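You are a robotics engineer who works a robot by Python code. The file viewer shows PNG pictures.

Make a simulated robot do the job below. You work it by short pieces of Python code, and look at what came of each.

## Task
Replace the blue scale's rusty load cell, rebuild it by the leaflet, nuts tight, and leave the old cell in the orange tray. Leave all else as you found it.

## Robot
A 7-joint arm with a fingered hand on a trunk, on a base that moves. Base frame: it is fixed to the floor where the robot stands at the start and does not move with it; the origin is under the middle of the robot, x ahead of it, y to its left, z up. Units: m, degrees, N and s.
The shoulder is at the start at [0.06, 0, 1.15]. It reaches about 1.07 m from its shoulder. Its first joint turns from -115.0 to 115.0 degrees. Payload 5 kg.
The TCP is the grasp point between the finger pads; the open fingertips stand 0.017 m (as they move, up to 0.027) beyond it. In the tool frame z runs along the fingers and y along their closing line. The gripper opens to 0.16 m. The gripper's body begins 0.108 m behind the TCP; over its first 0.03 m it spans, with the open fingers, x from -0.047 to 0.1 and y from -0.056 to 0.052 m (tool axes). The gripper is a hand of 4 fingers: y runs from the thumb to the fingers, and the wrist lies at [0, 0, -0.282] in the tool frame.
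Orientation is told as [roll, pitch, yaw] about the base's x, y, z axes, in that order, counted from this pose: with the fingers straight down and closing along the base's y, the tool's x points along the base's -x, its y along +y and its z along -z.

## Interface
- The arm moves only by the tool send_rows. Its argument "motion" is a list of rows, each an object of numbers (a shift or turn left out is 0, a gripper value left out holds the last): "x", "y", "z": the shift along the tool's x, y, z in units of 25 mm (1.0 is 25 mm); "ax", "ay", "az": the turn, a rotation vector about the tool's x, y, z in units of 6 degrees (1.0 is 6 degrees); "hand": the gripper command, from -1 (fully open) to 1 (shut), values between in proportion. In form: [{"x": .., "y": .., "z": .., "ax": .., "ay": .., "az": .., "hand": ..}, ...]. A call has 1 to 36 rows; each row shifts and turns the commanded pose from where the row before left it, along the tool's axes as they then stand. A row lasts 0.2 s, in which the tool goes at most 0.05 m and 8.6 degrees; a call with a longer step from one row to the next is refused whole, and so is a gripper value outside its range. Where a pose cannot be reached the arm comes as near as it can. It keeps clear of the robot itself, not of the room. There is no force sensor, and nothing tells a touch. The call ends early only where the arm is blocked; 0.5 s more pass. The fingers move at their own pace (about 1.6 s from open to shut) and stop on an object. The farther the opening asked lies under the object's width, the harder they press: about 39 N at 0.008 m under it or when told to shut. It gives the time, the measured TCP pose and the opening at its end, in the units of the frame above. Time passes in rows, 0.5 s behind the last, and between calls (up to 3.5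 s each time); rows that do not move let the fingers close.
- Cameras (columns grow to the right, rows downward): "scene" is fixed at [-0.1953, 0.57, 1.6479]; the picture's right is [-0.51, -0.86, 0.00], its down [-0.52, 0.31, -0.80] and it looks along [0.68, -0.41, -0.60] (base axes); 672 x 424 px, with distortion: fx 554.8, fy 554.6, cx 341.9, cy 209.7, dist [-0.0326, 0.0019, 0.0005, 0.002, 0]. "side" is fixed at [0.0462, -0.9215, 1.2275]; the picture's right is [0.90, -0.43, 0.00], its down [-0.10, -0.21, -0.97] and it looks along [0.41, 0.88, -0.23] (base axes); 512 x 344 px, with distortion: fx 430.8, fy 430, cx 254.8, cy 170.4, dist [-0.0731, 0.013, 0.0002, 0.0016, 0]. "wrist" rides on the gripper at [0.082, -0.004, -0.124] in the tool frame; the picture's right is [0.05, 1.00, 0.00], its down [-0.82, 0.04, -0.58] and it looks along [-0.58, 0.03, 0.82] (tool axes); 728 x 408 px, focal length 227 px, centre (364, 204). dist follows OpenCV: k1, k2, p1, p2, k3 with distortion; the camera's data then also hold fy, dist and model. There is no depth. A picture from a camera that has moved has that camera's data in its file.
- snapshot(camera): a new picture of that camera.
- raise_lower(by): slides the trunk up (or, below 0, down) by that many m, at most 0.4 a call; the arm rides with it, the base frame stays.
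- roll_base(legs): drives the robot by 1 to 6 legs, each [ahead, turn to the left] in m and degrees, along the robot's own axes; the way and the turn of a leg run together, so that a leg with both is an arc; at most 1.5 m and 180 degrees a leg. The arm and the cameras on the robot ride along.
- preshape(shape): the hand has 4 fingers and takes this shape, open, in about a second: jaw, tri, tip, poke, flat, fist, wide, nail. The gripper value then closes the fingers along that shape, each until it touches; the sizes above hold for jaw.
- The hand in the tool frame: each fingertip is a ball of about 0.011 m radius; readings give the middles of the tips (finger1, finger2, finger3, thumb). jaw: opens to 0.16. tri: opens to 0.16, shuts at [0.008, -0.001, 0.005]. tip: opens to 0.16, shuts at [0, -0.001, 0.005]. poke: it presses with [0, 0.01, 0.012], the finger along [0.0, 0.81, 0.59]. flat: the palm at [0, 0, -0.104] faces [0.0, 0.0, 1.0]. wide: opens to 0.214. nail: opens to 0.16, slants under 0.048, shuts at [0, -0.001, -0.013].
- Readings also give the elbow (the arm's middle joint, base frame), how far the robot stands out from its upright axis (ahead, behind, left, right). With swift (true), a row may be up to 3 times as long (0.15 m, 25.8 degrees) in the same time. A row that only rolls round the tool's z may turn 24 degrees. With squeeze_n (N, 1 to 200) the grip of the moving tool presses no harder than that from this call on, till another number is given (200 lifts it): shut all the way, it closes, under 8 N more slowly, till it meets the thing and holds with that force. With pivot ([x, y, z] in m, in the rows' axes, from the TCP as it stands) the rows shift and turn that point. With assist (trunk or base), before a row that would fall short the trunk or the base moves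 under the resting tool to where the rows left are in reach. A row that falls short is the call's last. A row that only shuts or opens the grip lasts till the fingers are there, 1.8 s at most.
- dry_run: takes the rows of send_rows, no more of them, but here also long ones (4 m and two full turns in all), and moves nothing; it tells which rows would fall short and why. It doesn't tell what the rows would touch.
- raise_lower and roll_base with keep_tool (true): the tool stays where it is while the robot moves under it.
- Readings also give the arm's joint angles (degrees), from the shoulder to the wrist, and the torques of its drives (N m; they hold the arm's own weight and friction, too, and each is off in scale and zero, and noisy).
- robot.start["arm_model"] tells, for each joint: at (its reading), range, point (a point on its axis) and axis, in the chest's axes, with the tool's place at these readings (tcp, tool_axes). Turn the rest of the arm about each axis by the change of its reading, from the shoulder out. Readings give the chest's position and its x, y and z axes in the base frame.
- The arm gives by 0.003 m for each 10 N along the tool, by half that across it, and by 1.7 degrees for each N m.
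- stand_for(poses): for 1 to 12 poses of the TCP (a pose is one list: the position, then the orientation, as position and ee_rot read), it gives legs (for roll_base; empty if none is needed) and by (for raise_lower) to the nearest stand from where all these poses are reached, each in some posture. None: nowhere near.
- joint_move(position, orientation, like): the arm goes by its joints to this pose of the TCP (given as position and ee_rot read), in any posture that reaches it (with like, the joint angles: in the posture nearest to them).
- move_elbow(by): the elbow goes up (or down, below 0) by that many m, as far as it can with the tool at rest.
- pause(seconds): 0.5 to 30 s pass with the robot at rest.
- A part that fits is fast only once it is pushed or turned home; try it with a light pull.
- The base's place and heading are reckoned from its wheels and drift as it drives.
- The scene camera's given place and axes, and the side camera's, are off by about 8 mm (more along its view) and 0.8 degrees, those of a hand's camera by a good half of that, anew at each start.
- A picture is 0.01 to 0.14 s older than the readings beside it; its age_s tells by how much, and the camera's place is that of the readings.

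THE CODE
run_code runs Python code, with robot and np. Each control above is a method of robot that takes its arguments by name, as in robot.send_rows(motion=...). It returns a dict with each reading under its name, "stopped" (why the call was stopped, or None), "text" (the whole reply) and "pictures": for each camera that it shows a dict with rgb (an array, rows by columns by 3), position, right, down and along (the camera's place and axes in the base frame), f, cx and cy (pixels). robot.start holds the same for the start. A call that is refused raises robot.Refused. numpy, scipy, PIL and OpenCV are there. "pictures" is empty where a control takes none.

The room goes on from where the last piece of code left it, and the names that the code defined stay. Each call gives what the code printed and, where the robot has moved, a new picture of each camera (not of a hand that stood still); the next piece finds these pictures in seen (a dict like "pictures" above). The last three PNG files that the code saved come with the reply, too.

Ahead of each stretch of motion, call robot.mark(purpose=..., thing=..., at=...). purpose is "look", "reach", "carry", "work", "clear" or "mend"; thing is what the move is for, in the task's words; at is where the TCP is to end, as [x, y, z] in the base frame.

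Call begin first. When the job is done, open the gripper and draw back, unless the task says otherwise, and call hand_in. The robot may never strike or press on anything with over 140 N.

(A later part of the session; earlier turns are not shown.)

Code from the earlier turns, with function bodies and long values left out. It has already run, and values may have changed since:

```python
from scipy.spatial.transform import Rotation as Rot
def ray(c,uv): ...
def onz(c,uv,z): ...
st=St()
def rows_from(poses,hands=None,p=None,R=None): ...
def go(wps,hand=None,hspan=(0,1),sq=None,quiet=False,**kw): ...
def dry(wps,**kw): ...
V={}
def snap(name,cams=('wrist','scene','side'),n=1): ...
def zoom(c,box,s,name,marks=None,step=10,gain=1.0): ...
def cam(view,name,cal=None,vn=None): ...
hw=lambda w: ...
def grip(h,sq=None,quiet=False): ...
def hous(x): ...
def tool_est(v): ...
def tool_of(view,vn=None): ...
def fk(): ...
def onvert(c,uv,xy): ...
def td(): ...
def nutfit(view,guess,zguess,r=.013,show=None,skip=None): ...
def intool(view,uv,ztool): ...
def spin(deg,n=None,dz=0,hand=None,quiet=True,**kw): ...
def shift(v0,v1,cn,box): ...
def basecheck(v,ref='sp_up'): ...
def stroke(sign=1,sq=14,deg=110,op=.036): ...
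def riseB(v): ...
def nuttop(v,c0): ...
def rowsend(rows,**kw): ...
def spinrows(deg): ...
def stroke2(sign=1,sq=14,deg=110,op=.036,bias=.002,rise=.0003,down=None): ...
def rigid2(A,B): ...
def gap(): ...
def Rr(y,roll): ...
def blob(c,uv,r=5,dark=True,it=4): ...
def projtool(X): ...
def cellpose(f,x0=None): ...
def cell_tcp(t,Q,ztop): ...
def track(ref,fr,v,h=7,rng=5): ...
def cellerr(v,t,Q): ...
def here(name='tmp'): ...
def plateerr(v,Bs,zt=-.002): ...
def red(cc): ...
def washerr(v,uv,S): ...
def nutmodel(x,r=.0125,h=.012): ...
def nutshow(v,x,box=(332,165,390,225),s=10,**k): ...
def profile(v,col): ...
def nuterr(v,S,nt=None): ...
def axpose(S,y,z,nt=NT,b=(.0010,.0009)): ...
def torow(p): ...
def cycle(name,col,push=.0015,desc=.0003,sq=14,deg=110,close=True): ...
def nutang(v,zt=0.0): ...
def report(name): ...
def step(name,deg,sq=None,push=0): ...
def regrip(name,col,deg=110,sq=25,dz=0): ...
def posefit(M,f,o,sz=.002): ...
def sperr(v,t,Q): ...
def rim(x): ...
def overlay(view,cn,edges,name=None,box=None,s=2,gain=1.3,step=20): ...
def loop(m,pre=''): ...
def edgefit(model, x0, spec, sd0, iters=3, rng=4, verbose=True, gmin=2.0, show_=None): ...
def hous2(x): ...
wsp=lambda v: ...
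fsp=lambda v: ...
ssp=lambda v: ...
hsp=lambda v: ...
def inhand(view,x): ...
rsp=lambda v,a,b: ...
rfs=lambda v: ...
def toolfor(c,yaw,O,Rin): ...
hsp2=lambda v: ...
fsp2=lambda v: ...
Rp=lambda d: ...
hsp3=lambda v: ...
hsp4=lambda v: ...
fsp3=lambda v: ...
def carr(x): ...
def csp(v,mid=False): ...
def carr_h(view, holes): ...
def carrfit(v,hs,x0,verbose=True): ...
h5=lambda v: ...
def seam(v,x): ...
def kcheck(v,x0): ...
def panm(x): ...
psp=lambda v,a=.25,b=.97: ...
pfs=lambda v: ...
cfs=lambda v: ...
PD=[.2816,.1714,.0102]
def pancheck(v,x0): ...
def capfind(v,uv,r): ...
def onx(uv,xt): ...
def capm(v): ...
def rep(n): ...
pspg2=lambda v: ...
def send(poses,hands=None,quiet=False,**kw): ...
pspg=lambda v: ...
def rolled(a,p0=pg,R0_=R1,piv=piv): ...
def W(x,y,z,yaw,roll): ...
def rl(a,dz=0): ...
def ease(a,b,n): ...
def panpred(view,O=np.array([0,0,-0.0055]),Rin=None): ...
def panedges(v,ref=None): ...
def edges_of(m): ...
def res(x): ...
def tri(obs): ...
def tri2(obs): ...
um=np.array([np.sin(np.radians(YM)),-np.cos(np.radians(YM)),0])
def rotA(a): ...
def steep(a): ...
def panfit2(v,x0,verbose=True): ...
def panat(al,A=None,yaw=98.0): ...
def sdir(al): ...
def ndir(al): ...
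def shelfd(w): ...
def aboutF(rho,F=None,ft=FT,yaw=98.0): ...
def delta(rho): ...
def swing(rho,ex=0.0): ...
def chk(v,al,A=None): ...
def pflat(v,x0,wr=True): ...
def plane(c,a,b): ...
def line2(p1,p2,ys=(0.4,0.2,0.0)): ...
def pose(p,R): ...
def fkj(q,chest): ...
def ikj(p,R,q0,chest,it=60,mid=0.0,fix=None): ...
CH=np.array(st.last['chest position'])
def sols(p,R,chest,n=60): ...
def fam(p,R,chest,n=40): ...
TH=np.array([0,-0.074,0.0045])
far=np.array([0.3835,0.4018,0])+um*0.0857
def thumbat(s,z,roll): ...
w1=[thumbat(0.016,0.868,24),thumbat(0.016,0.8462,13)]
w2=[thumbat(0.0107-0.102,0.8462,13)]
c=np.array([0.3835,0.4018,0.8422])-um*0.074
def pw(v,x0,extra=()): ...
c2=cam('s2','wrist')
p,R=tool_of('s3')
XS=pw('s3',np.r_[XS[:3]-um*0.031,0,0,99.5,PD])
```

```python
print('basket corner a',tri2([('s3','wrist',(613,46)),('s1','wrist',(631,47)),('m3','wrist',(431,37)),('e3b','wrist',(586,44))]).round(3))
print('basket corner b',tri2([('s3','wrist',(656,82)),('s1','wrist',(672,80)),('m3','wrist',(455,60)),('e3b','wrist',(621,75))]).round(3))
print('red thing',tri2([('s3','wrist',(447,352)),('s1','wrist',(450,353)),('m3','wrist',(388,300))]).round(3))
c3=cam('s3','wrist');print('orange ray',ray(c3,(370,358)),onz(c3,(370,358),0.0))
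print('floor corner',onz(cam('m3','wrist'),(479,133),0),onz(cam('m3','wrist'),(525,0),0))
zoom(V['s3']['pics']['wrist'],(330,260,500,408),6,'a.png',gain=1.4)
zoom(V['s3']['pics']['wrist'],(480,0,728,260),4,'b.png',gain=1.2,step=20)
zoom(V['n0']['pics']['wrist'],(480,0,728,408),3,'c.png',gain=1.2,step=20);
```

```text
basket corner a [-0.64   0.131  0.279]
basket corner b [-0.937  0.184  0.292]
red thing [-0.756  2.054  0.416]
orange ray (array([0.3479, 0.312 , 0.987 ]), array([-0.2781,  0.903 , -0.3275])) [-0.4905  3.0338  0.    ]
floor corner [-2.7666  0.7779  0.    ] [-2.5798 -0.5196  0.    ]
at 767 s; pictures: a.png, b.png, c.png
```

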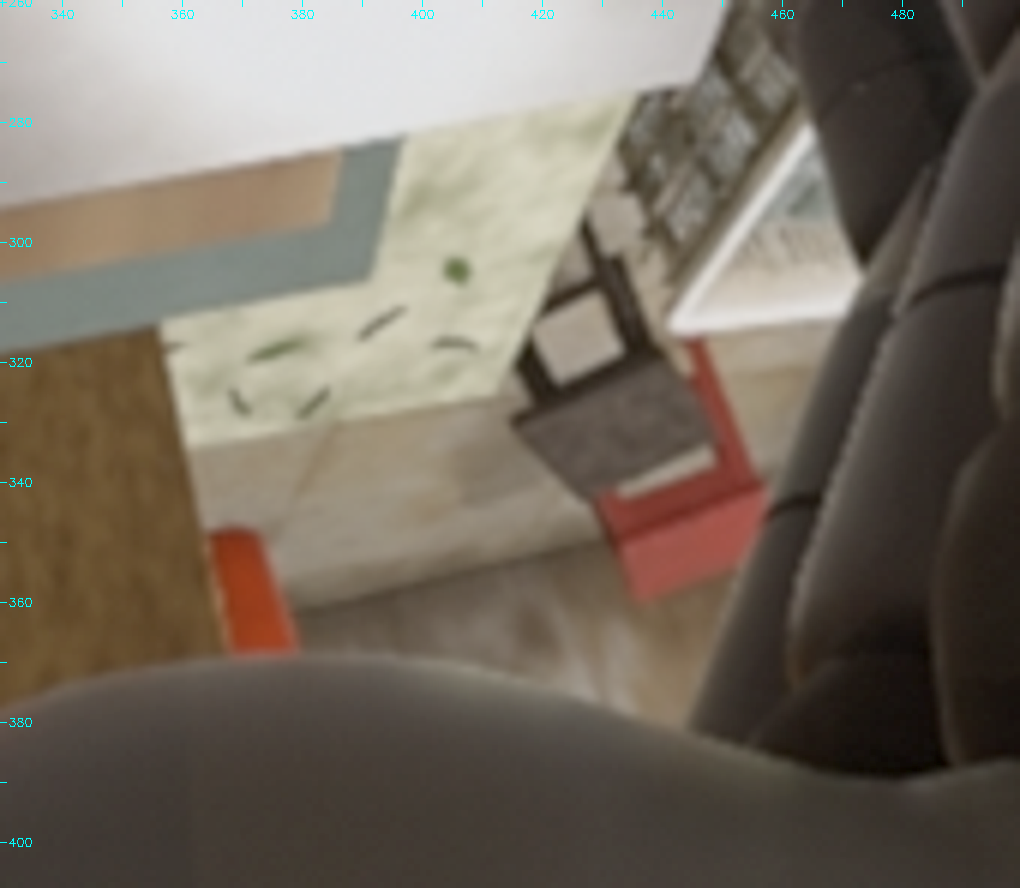

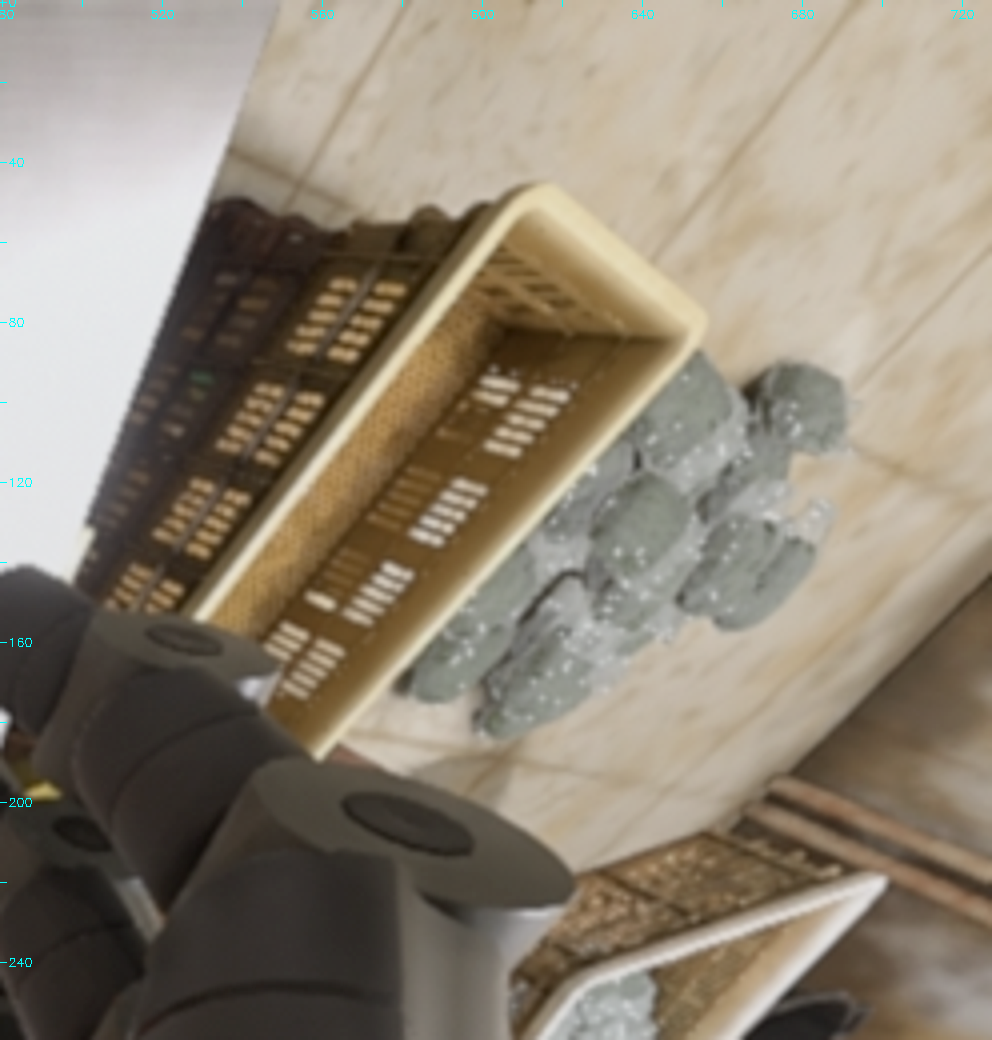

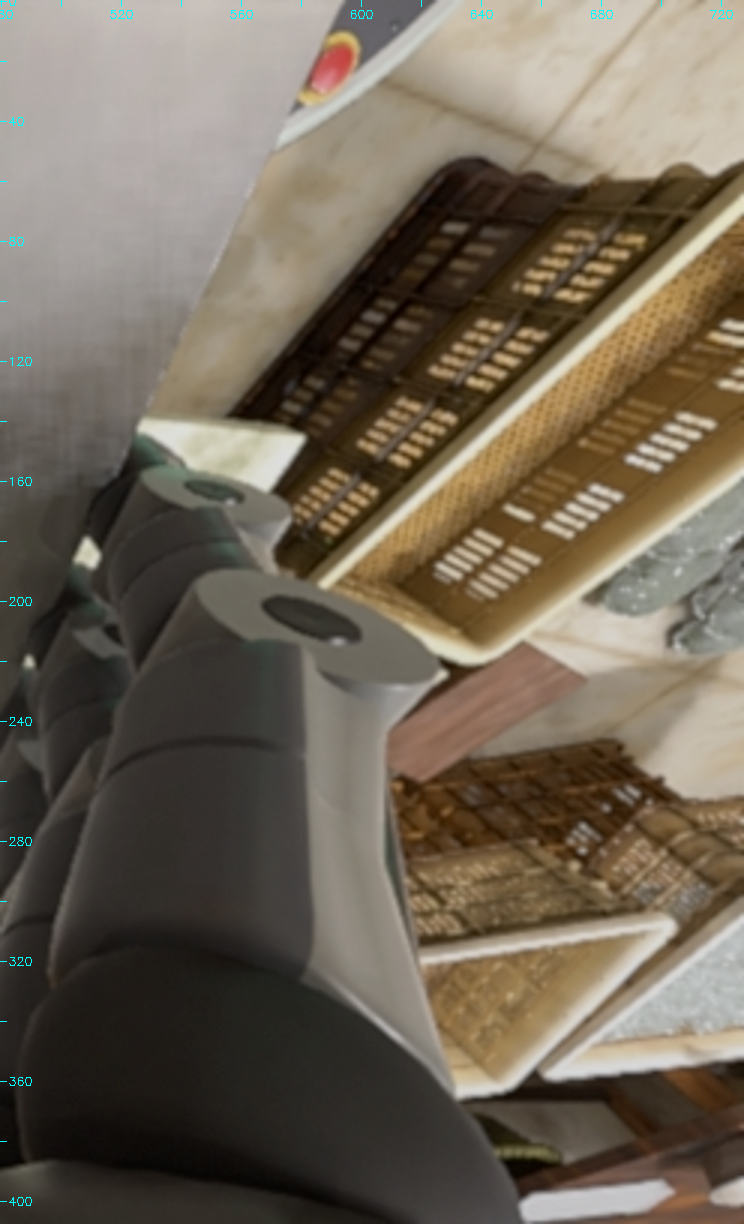

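```python
w=[(st.p+um*0.003+np.array([0,0,0.025]),Rr(100,12)),(np.array([0.26,0.41,0.95]),Rr(135,3)),(np.array([0.17,0.43,0.97]),Rr(188,0))]
r=dry(w,v=0.04,w=8)
assert 'every row is in reach' in r['text']
robot.mark(purpose='reach',thing='pan',at=[0.17,0.43,0.97])
go(w,v=0.04,w=8,blend=0.02)
snap('t0',n=2)
zoom(V['t0']['pics']['wrist'],(0,0,728,408),2,'a.png',gain=1.2,step=20);print(st.last['text'])
```

```text
15 every row is in reach
fingertips at the last pose, as now bent (base frame): [[0.21, 0.361, 0.962], [0.181, 0.357, 0.962], [0.151, 0.353, 0.961], [0.16, 0.502, 0.964]]
t 771.0 pos [0.1698, 0.4277, 0.9678] rot [0.0, 0.0, -171.8] w 0.1242 stopped None
  err mm [-0.2 -2.3 -2.2] q [-94.5, 11.3, -20.7, 117.8, -11.1, 60.5, 136.5] tq [1.02, -13.8, -1.41, -7.62, 0.03, 0.05, -0.09]
clock: 771.0
position: [0.1698, 0.4277, 0.9678]
ee_rot: [0.0, 0.0, -171.8]
gripper_width: 0.1242
shape: wide
fingertips: [[0.0289, 0.0727, 0.0061], [0.0, 0.0718, 0.0061], [-0.0304, 0.0713, 0.0078], [-0.0003, -0.0728, 0.0047]]
joint angles: [-94.5, 11.3, -20.7, 117.8, -11.1, 60.5, 136.5]
joint torques: [1.02, -13.8, -1.41, -7.62, 0.03, 0.05, -0.09]
elbow: [0.0625, 0.1111, 1.4645]
joints allow a turn about the tool's z of: [40.0, -320.0]
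trunk travel left (down, up): [-0.699, 0.291]
robot x, y, heading: [0.0043, -0.0, -0.1]
stands out: [0.302, 0.302, 0.527, 0.345]
chest position: [0.0008, 0.0002, 1.0903]
chest axes: [[1.0, 0.0, -0.0001], [0.0, 1.0, -0.0003], [0.0001, 0.0003, 1.0]]
at 771 s; pictures: scene, wrist, side, a.png
```

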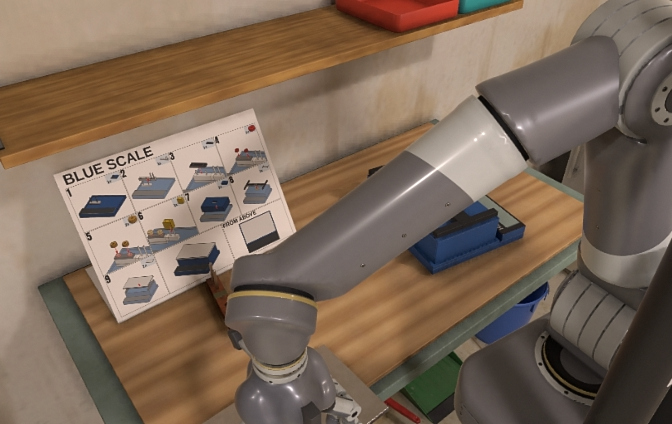

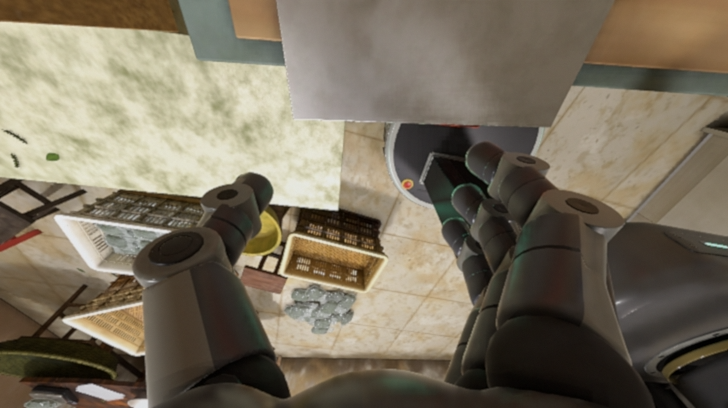

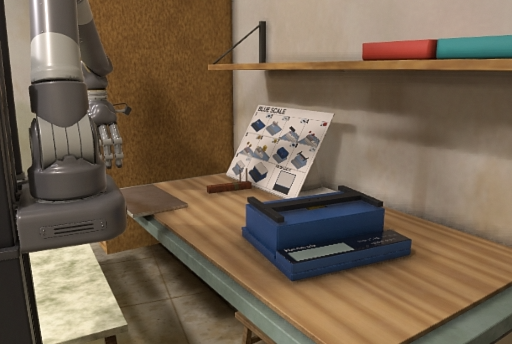

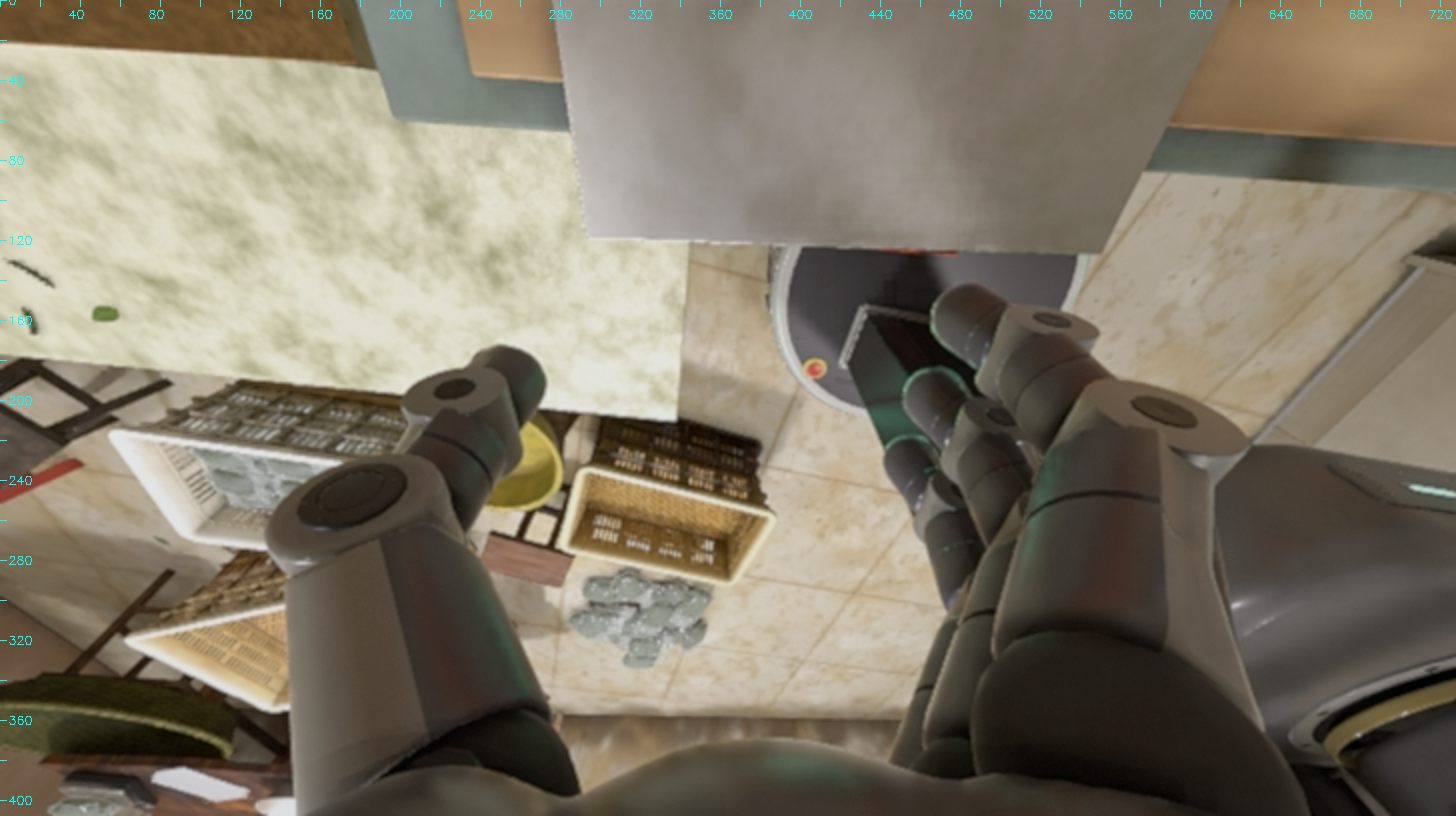

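```python
zoom(V['t0']['pics']['wrist'],(370,100,560,220),7,'a.png',gain=1.5,step=10)
ct=cam('t0','wrist')
for z in (0.2,0.3): print(z,[onz(ct,uv,z).round(3) for uv in [(440,124),(478,126),(407,184),(386,150),(543,135),(432,154)]])
print('low table',[onz(ct,uv,0.45).round(3) for uv in [(344,122),(339,209),(187,35),(2,22)]])
print('estop',tri2([('t0','wrist',(407,184)),('n0','wrist',(590.5,22))]).round(3))
print('low table corner',tri2([('t0','wrist',(339,209)),('n0','wrist',(581,145))]).round(3))
print('low table corner2',onz(cam('t0','side'),(126.5,323),0.45))
```

```text
0.2 [array([0.064, 0.102, 0.2  ]), array([ 0.085, -0.046,  0.2  ]), array([-0.217,  0.147,  0.2  ]), array([-0.079,  0.281,  0.2  ]), array([ 0.103, -0.318,  0.2  ]), array([-0.058,  0.088,  0.2  ])]
0.3 [array([0.085, 0.141, 0.3  ]), array([0.104, 0.009, 0.3  ]), array([-0.164,  0.18 ,  0.3  ]), array([-0.041,  0.299,  0.3  ]), array([ 0.12 , -0.233,  0.3  ]), array([-0.024,  0.128,  0.3  ])]
low table [array([0.07 , 0.461, 0.45 ]), array([-0.229,  0.435,  0.45 ]), array([0.192, 0.838, 0.45 ]), array([0.137, 1.229, 0.45 ])]
estop [-0.181  0.168  0.273]
low table corner [-0.286  0.433  0.374]
low table corner2 [0.1884 0.3322 0.45  ]
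at 771 s; pictures: a.png
```

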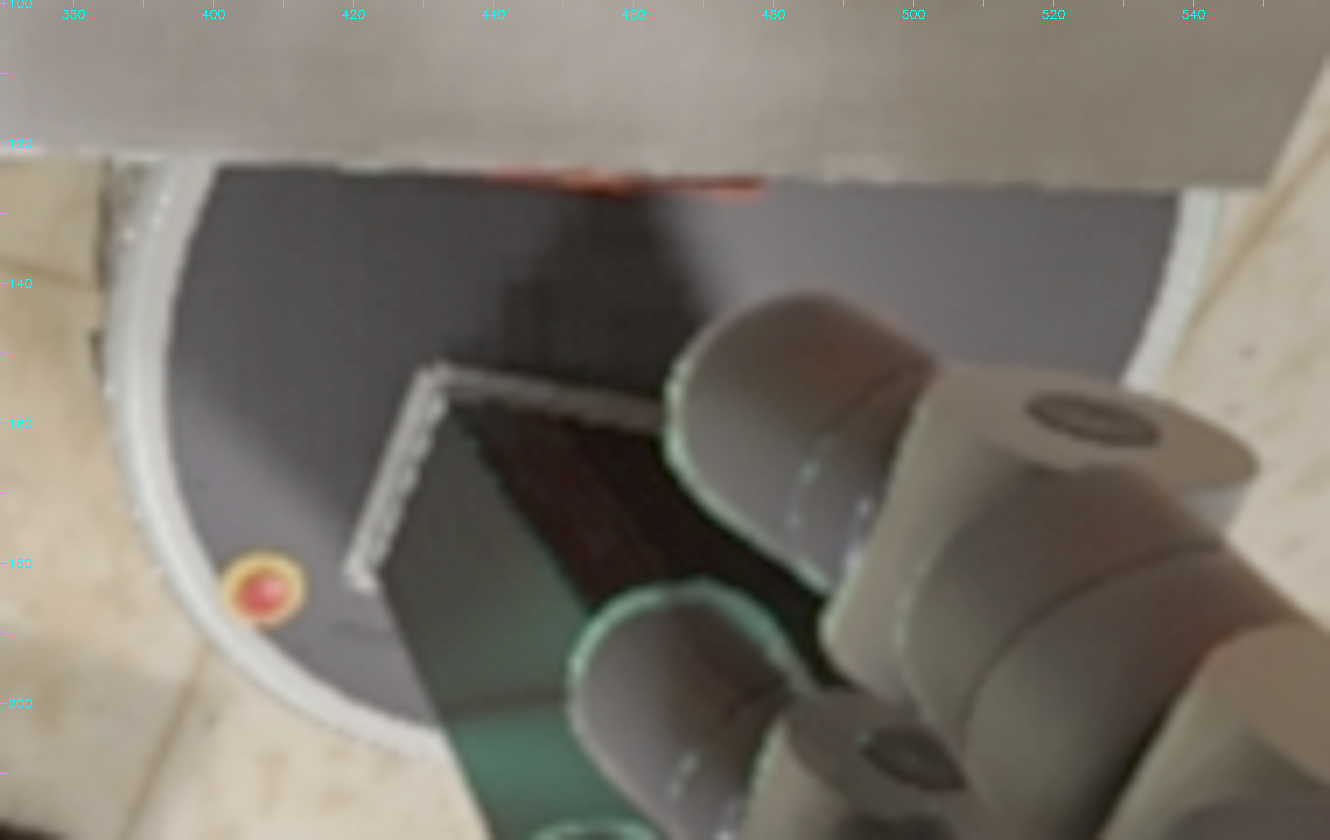

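```python
sp=[('t0','wrist','-+','++',.05,.95,25),('t0','wrist','+-','++',.62,.97,12),('t0','wrist','--','-+',.55,.97,12),('s3','wrist','--','+-',.62,.95,10),('s3','wrist','+-','++',.05,.8,15),('t0','scene','--','-+',.3,.95,12)]
XS=edgefit(panm,XS,sp,[.008,.008,.001,.2,.2,3,1e-5,1e-5,1e-5],iters=5,rng=5,gmin=1.)
m=panm(XS);NE=(m['-+']+m['++'])/2;YS=XS[5];us=np.array([np.sin(np.radians(YS)),-np.cos(np.radians(YS)),0]);print('near edge',NE,YS)
g1,g2=onz(ct,(200,60),.826),onz(ct,(700,91.5),.826);w1_,w2_=onz(ct,(240,38.5),.832),onz(ct,(700,71),.832)
for nm,a,b in [('green',g1,g2),('wood',w1_,w2_)]:
    t=np.linalg.solve(np.array([us[:2],-(b-a)[:2]]).T,(a-NE)[:2]);print(nm,a.round(3),b.round(3),'overhang',t[0])
overlay('t0','wrist',edges_of(m)[:4]+[(g1,g2),(w1_,w2_)],'a.png',(160,0,728,160),2.5)
RPN=Rr(YS,-82);PN=NE+us*0.0246;PN[2]=0.8373
PRE=PN-RPN[:,2]*0.075
qn,e,ps=ikj(PRE,RPN,[-100,55,10,126,-115,108,-32],CH);print(PRE,qn.round(1),e)
q0=np.array(st.last['joint angles'])
for t in np.linspace(0,1,11):
    f,F,_,ps=fkj(q0+(qn-q0)*t,CH);print('%.1f'%t,f.round(3),'z',F[:,2].round(2),'x',F[:,0].round(2),'wrist',(f-F[:,2]*.282).round(2),'elbow',ps[3].round(2))
```

```text
x [ 0.2805  0.3821  0.8416 -0.0827  0.0858 99.7357  0.2816  0.1714  0.0102]
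   [('wr-+|++', 25, -0.16, 0.95), ('wr+-|++', 12, 0.61, 0.46), ('wr--|-+', 12, 0.35, 0.31), ('wr--|+-', 10, 0.36, 0.22), ('wr+-|++', 15, -0.24, 0.23), ('sc--|-+', 12, -1.73, 0.14)]
near edge [0.1961 0.3676 0.8415] 99.73573281655942
green [0.209 0.601 0.826] [0.283 0.081 0.826] overhang 0.04529096001597721
wood [0.235 0.557 0.832] [0.297 0.109 0.832] overhang 0.06440944634788523
[0.1471 0.3592 0.8477] [-106.8   56.2   14.   127.3 -112.2  113.1  -31.5] 4.0299785547463586e-05
0.0 [0.171 0.43  0.968] z [-0.  0. -1.] x [ 0.99  0.14 -0.  ] wrist [0.17 0.43 1.25] elbow [0.07 0.11 1.46]
0.1 [0.162 0.39  0.934] z [ 0.09 -0.19 -0.98] x [ 0.84  0.54 -0.03] wrist [0.14 0.44 1.21] elbow [0.06 0.14 1.45]
0.2 [0.163 0.354 0.911] z [ 0.22 -0.35 -0.91] x [ 0.55  0.82 -0.18] wrist [0.1  0.45 1.17] elbow [0.05 0.17 1.44]
0.3 [0.169 0.325 0.897] z [ 0.36 -0.46 -0.81] x [ 0.19  0.89 -0.42] wrist [0.07 0.45 1.13] elbow [0.04 0.2  1.42]
0.4 [0.179 0.306 0.891] z [ 0.51 -0.51 -0.69] x [-0.14  0.74 -0.65] wrist [0.03 0.45 1.09] elbow [0.03 0.22 1.41]
0.5 [0.188 0.297 0.888] z [ 0.66 -0.5  -0.56] x [-0.37  0.43 -0.82] wrist [0.   0.44 1.05] elbow [0.02 0.24 1.39]
0.6 [0.194 0.299 0.887] z [ 0.79 -0.44 -0.43] x [-0.48  0.01 -0.88] wrist [-0.03  0.42  1.01] elbow [0.01 0.27 1.37]
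0.7 [0.194 0.309 0.884] z [ 0.89 -0.33 -0.32] x [-0.44 -0.41 -0.8 ] wrist [-0.06  0.4   0.97] elbow [-0.01  0.28  1.35]
0.8 [0.186 0.325 0.877] z [ 0.96 -0.18 -0.23] x [-0.28 -0.75 -0.6 ] wrist [-0.08  0.38  0.94] elbow [-0.02  0.3   1.32]
0.9 [0.171 0.343 0.865] z [ 0.99 -0.01 -0.17] x [-0.06 -0.95 -0.32] wrist [-0.11  0.35  0.91] elbow [-0.03  0.31  1.3 ]
1.0 [0.147 0.359 0.848] z [ 0.98  0.17 -0.14] x [ 0.17 -0.99  0.  ] wrist [-0.13  0.31  0.89] elbow [-0.05  0.33  1.27]
at 771 s; pictures: a.png
```

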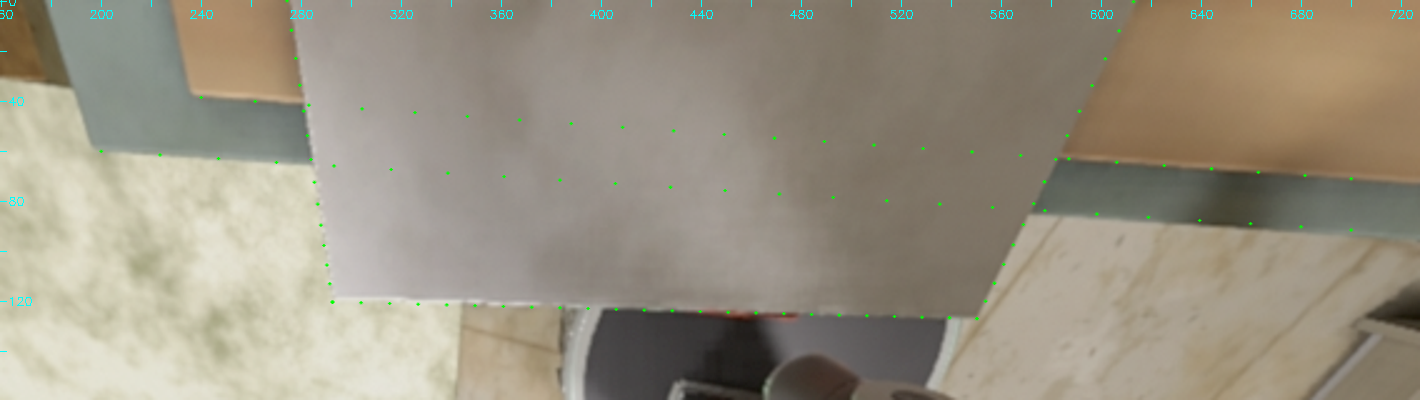

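```python
from scipy.interpolate import CubicSpline
kn=[0,.25,.5,.75,1];cp=CubicSpline(kn,np.array([st.p,[0.115,0.425,0.95],[0.10,0.39,0.925],[0.115,0.365,0.885],PRE]))
Rq=lambda t:fkj(q0+(qn-q0)*t,CH)[1]
E0=Rot.from_matrix(st.R@Rq(0).T).as_rotvec();E1=Rot.from_matrix(RPN@Rq(1).T).as_rotvec()
def turnp(t): return cp(t),Rot.from_rotvec(E0*(1-t)+E1*t).as_matrix()@Rq(t)
tt=np.linspace(0,1,201);ang=np.r_[0,np.cumsum([np.degrees(np.linalg.norm(Rot.from_matrix(turnp(a)[1].T@turnp(b)[1]).as_rotvec())) for a,b in zip(tt[:-1],tt[1:])])];print(ang[-1],ang[50])
r=robot.dry_run(motion=rows_from([turnp(t) for t in np.linspace(0,1,31)[1:]]));print(r['text'])
def seg(t0,t1,wmax=8.3):
    a0,a1=np.interp([t0,t1],tt,ang);n=int(np.ceil((a1-a0)/wmax))+2
    w=np.ones(n);w[0]=w[-1]=.35;w[1]=w[-2]=.75;s=np.cumsum(w)/w.sum()
    return [turnp(np.interp(a0+(a1-a0)*k,ang,tt)) for k in s]
assert 'every row is in reach' in r['text']
robot.mark(purpose='reach',thing='pan',at=[float(v) for v in PRE.round(3)])
send(seg(0,.22))
snap('t1',n=2)
zoom(V['t1']['pics']['wrist'],(0,0,728,408),2,'a.png',gain=1.3,step=20);
```

```text
258.21444797794305 69.09794435446034
every row is in reach
fingertips at the last pose, as now bent (base frame): [[0.149, 0.327, 0.772], [0.144, 0.357, 0.773], [0.14, 0.387, 0.773], [0.162, 0.36, 0.918]]
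t 773.4 pos [0.1195, 0.428, 0.9508] rot [23.5, -13.0, -119.5] w 0.1242 stopped None
  err mm [ 0.1949 -0.1243 -1.5302] q [-96.7, 26.0, -7.1, 103.6, -37.3, 87.4, 96.6] tq [0.79, -18.71, -0.95, -6.37, -0.42, 0.72, -0.05]
at 773 s; pictures: scene, wrist, side, a.png
```

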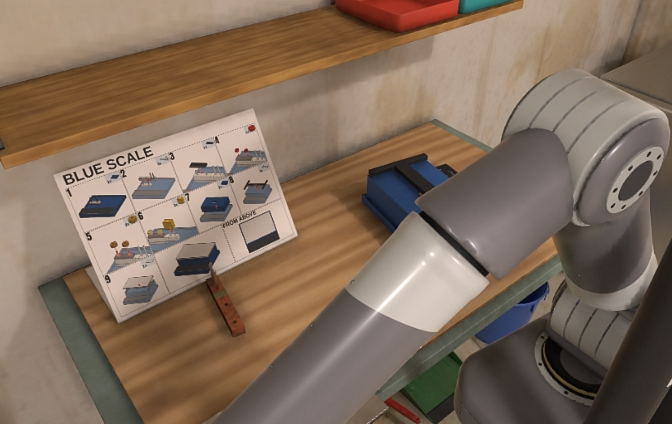

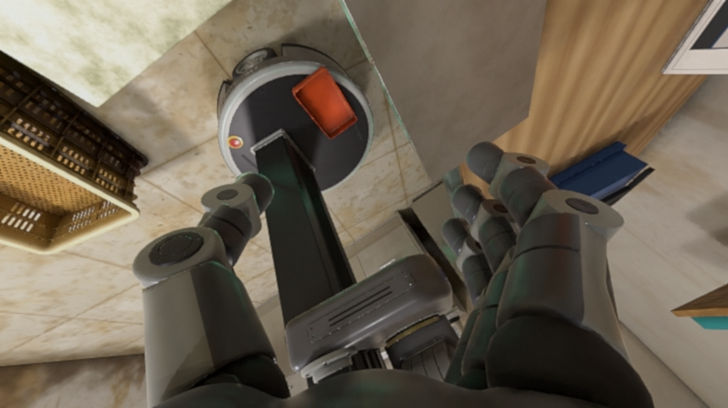

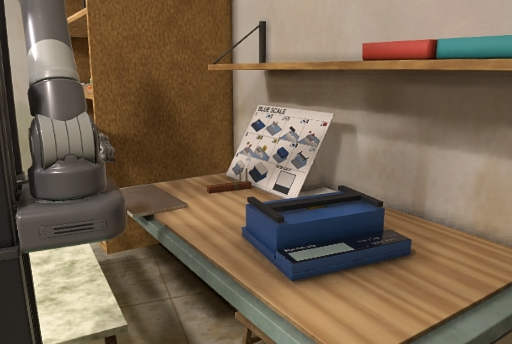

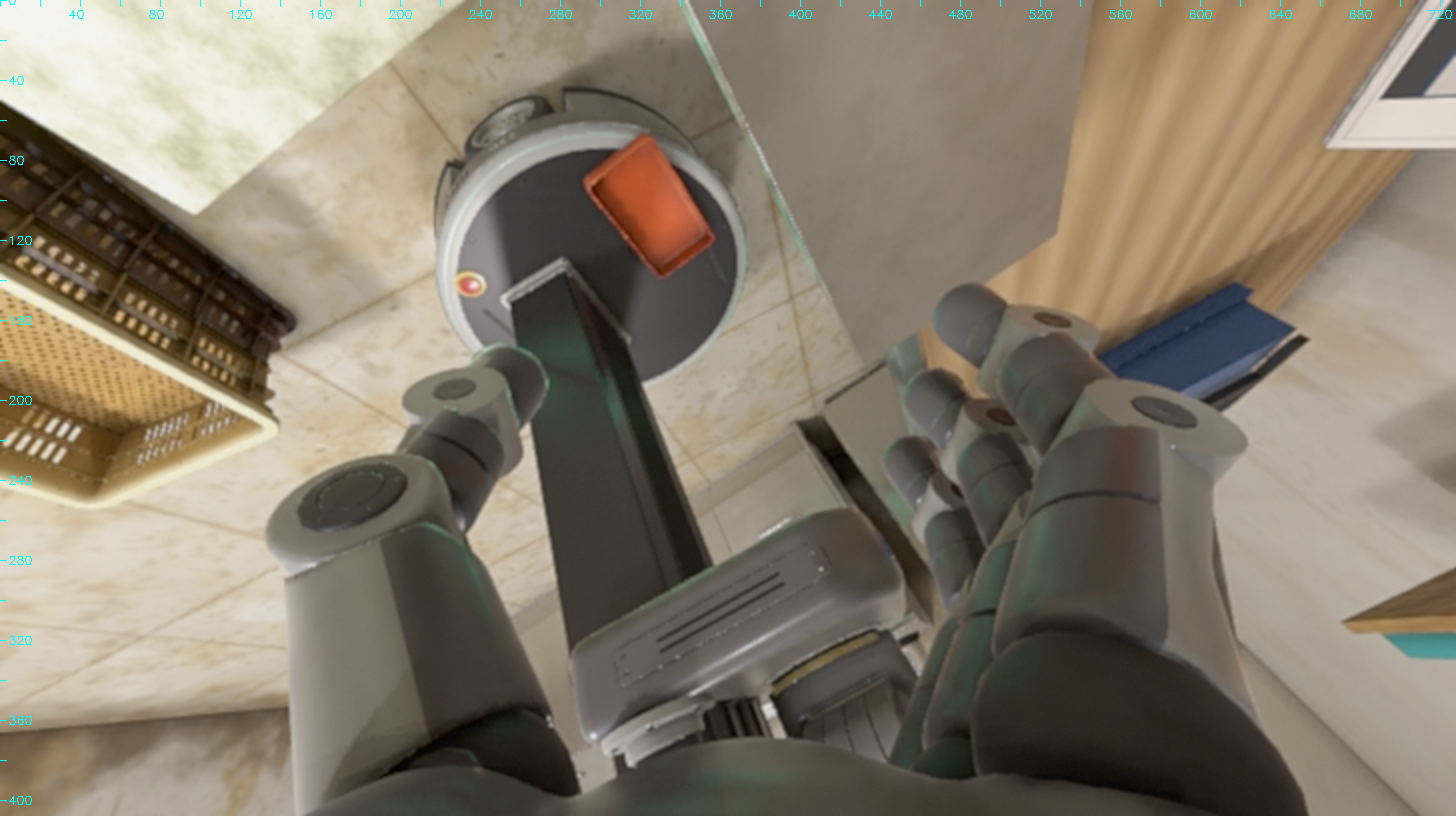

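```python
ps_=seg(.22,1)
r=robot.dry_run(motion=rows_from(ps_));print(len(ps_),r['text'])
assert 'every row is in reach' in r['text']
send(ps_,[hw(0.042)]*len(ps_))
snap('t2',n=2);td()
zoom(V['t2']['pics']['wrist'],(0,0,728,408),2,'a.png',gain=1.3,step=20);print(st.last['text'])
```

```text
26 every row is in reach
fingertips at the last pose, as now bent (base frame): [[0.149, 0.328, 0.772], [0.144, 0.357, 0.773], [0.14, 0.387, 0.773], [0.162, 0.36, 0.918]]
t 779.0 pos [0.1476, 0.3575, 0.8458] rot [-82.3, -0.1, 99.7] w 0.0421 stopped None
  err mm [ 0.488  -1.6842 -1.938 ] q [-101.5, 57.8, 18.8, 127.3, -118.2, 119.6, -33.6] tq [1.48, -18.58, 2.93, -0.44, 0.21, 1.87, -0.06]
  f2 [0.0004 0.031  0.006 ] thumb [-0.0003 -0.0345  0.0043] gap 0.0429 idle [0.0309 0.0062]
clock: 779.0
position: [0.1476, 0.3575, 0.8458]
ee_rot: [-82.3, -0.1, 99.7]
gripper_width: 0.0421
shape: wide
fingertips: [[0.0302, 0.0309, 0.0062], [0.0004, 0.031, 0.006], [-0.0301, 0.0317, 0.0058], [-0.0003, -0.0345, 0.0043]]
joint angles: [-101.5, 57.8, 18.8, 127.3, -118.2, 119.6, -33.6]
joint torques: [1.48, -18.58, 2.93, -0.44, 0.21, 1.87, -0.06]
elbow: [-0.0199, 0.3372, 1.262]
joints allow a turn about the tool's z of: [230.0, -10.0]
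trunk travel left (down, up): [-0.699, 0.291]
robot x, y, heading: [0.0043, -0.0, -0.1]
stands out: [0.302, 0.302, 0.416, 0.345]
chest position: [-0.0002, -0.0006, 1.0887]
chest axes: [[1.0, 0.0, 0.0], [0.0, 1.0, -0.0001], [0.0, 0.0001, 1.0]]
at 779 s; pictures: scene, wrist, side, a.png
```

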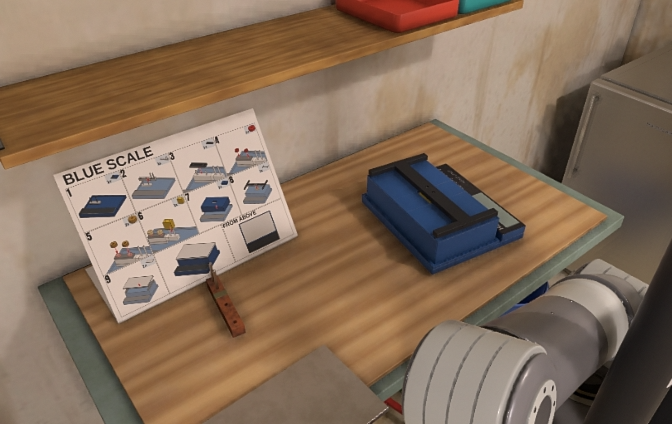

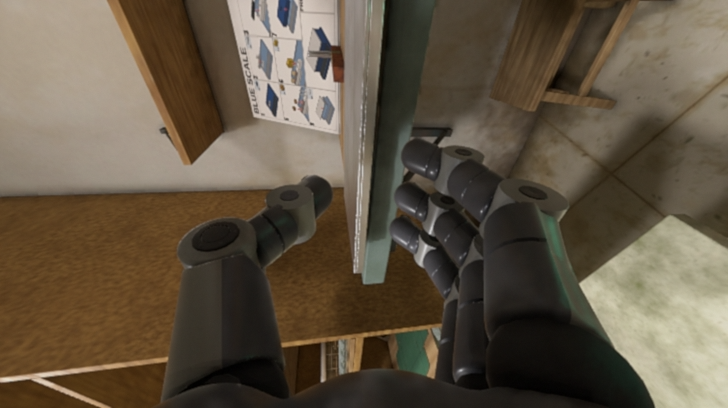

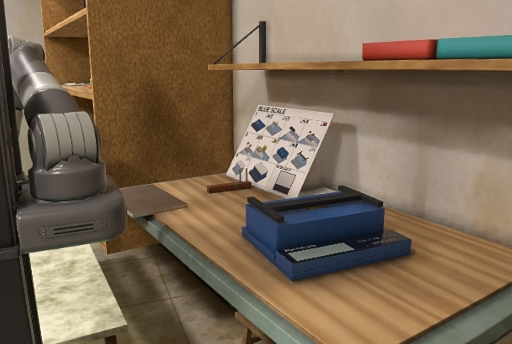

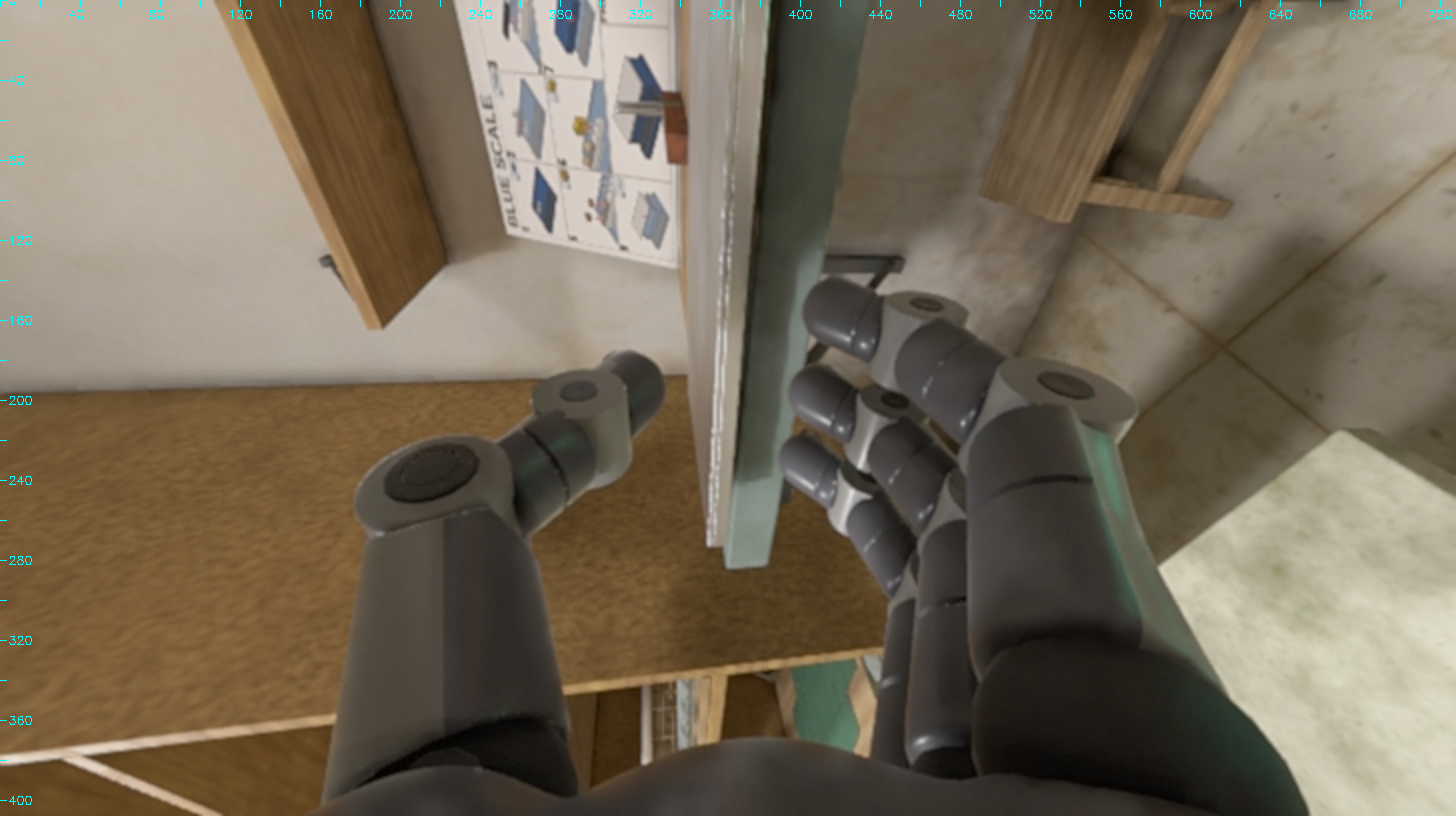

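```python
def toolpt(v,uv,x):
    p,R=tool_of(v);o,d=ray(cam(v,'wrist'),uv);o=R.T@(o-p);d=R.T@d;return (o+d*(x-o[0])/d[0])*1000
for nm,uv,x in [('f1 distal',(463.5,152),.041),('f1 middle',(533,193),.043),('th distal',(289,195),.011),('th middle',(216,236),.013)]: print(nm,toolpt('t2',uv,x).round(1))
for nm,uv,x in [('f1 distal',(548.6,162.5),.041),('f1 middle',(582,205),.043),('th distal',(195,196),.011),('th middle',(189,243),.013)]: print('wide grip',nm,toolpt('sqe1',uv,x).round(1))
m=panm(XS);p,R=tool_of('t2')
overlay('t2','wrist',edges_of(m),'a.png',(280,0,500,300),4,gain=1.5)
print('near edge in tool',R.T@(NE-p)*1000)
zoom(V['t2']['pics']['wrist'],(330,120,430,300),6,'b.png',gain=1.5);
```

```text
f1 distal [ 41.   49.6 -12.8]
f1 middle [ 43.   59.  -55.2]
th distal [ 11.  -44.  -14.9]
th middle [ 13.  -65.1 -52.3]
wide grip f1 distal [ 41.   89.6 -21.2]
wide grip f1 middle [ 43.   72.1 -61.9]
wide grip th distal [ 11.  -93.8 -19.8]
wide grip th middle [ 13.  -73.7 -57. ]
near edge in tool [-1.54   -2.6004 49.4157]
at 779 s; pictures: a.png, b.png
```

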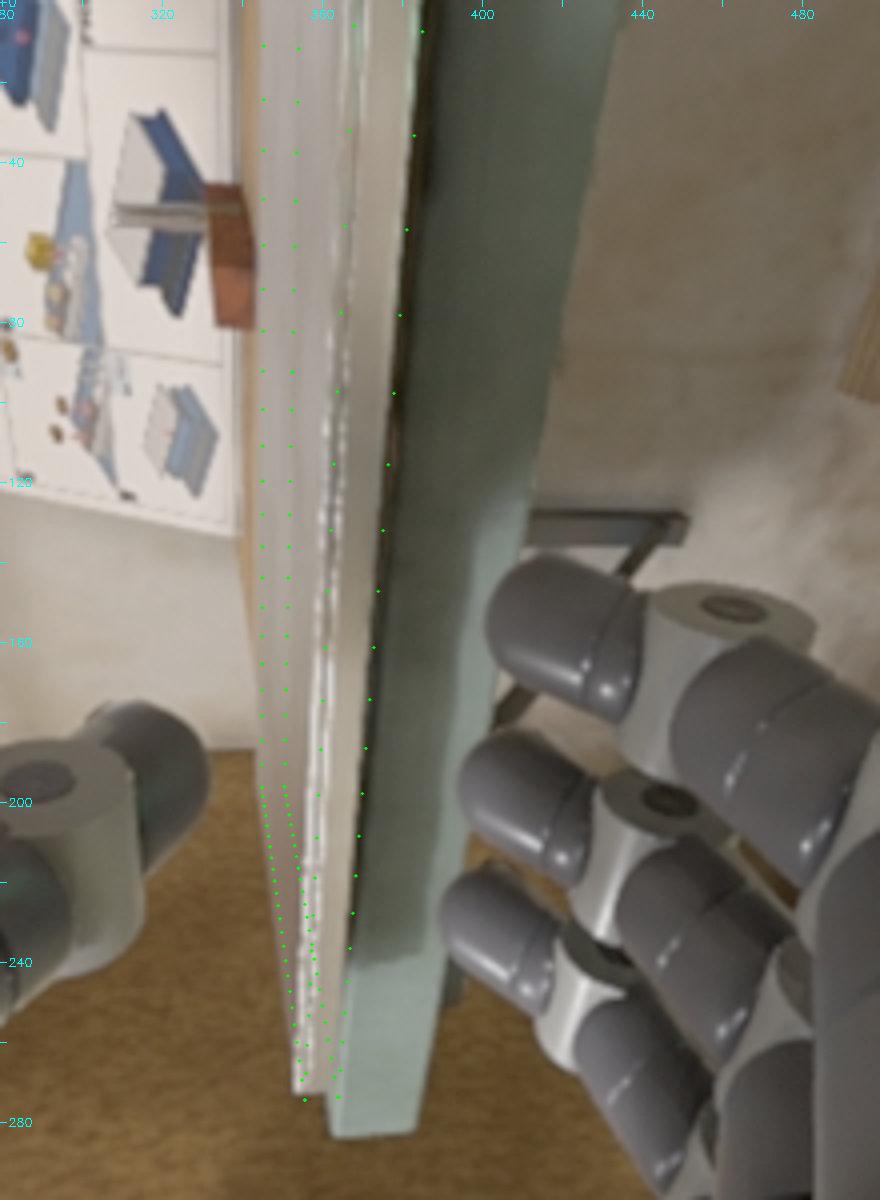

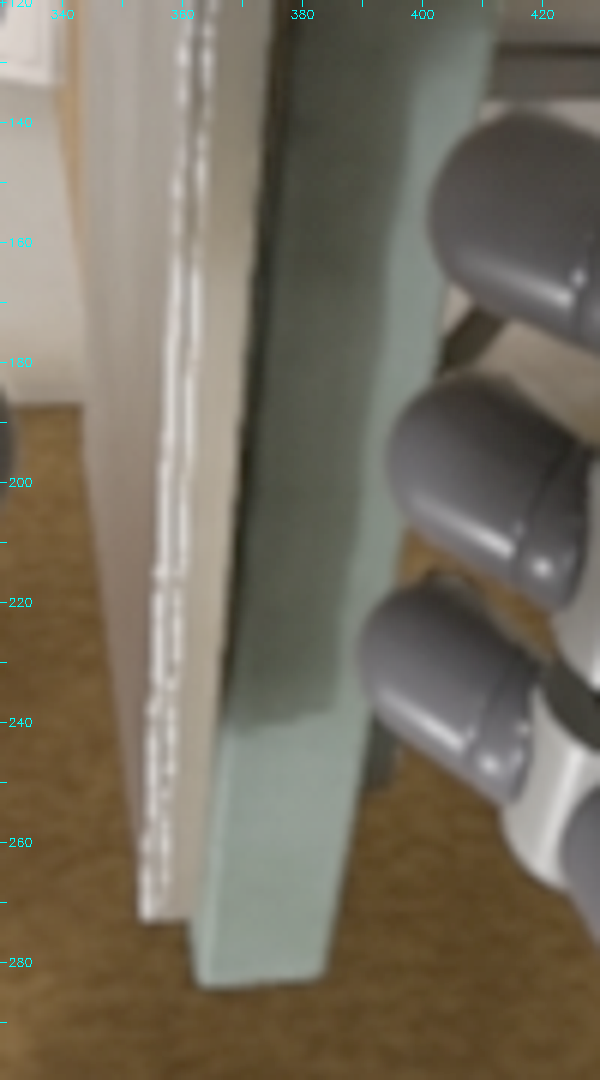

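```python
PN=st.p+st.R@np.array([0,-0.0043,0.072]);print(PN)
robot.mark(purpose='reach',thing='pan',at=[float(v) for v in PN.round(3)])
go([(st.p+st.R@np.array([0,-0.0020,0.035]),RPN),(PN,RPN)],v=0.016,acc=0.005)
snap('t3');p,R=tool_of('t3');print((p+V['t3']['tips']@R.T).round(4))
overlay('t3','wrist',edges_of(panm(XS)),'a.png',(180,0,560,340),3,gain=1.5)
grip(1.0,200);td()
snap('t4',n=2)
overlay('t4','wrist',edges_of(panm(XS)),'b.png',(180,0,560,340),3,gain=1.5);
```

```text
[0.218  0.3713 0.842 ]
t 780.7 pos [0.2187, 0.3685, 0.8411] rot [-82.1, -0.2, 99.7] w 0.0421 stopped None
  err mm [ 0.7257 -2.8424 -0.8757] q [-95.7, 57.2, 13.1, 129.9, -123.7, 113.5, -30.1] tq [0.86, -18.84, 1.51, 0.11, 0.2, 1.96, -0.09]
[[0.2263 0.3392 0.8092]
 [0.2211 0.3685 0.8092]
 [0.2157 0.3985 0.8087]
 [0.2281 0.3702 0.8744]]
t 783.0 pos [0.2185, 0.3686, 0.8408] rot [-82.1, -0.2, 99.7] w 0.0013 stopped None
  err mm [ 0.5257 -2.7424 -1.1757] q [-95.7, 57.2, 13.1, 129.9, -123.8, 113.5, -30.1] tq [0.97, -19.39, 1.54, -0.38, 0.18, 2.19, -0.11]
  tips [[0.0302, 0.0085, 0.0057], [0.0006, 0.0092, 0.0058], [-0.0298, 0.0081, 0.0057], [-0.0005, -0.0141, 0.0032]]
  f2 [0.0006 0.0092 0.0058] thumb [-0.0005 -0.0141  0.0032] gap 0.0007 idle [0.0085 0.0057]
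at 783 s; pictures: scene, wrist, side, a.png, b.png
```

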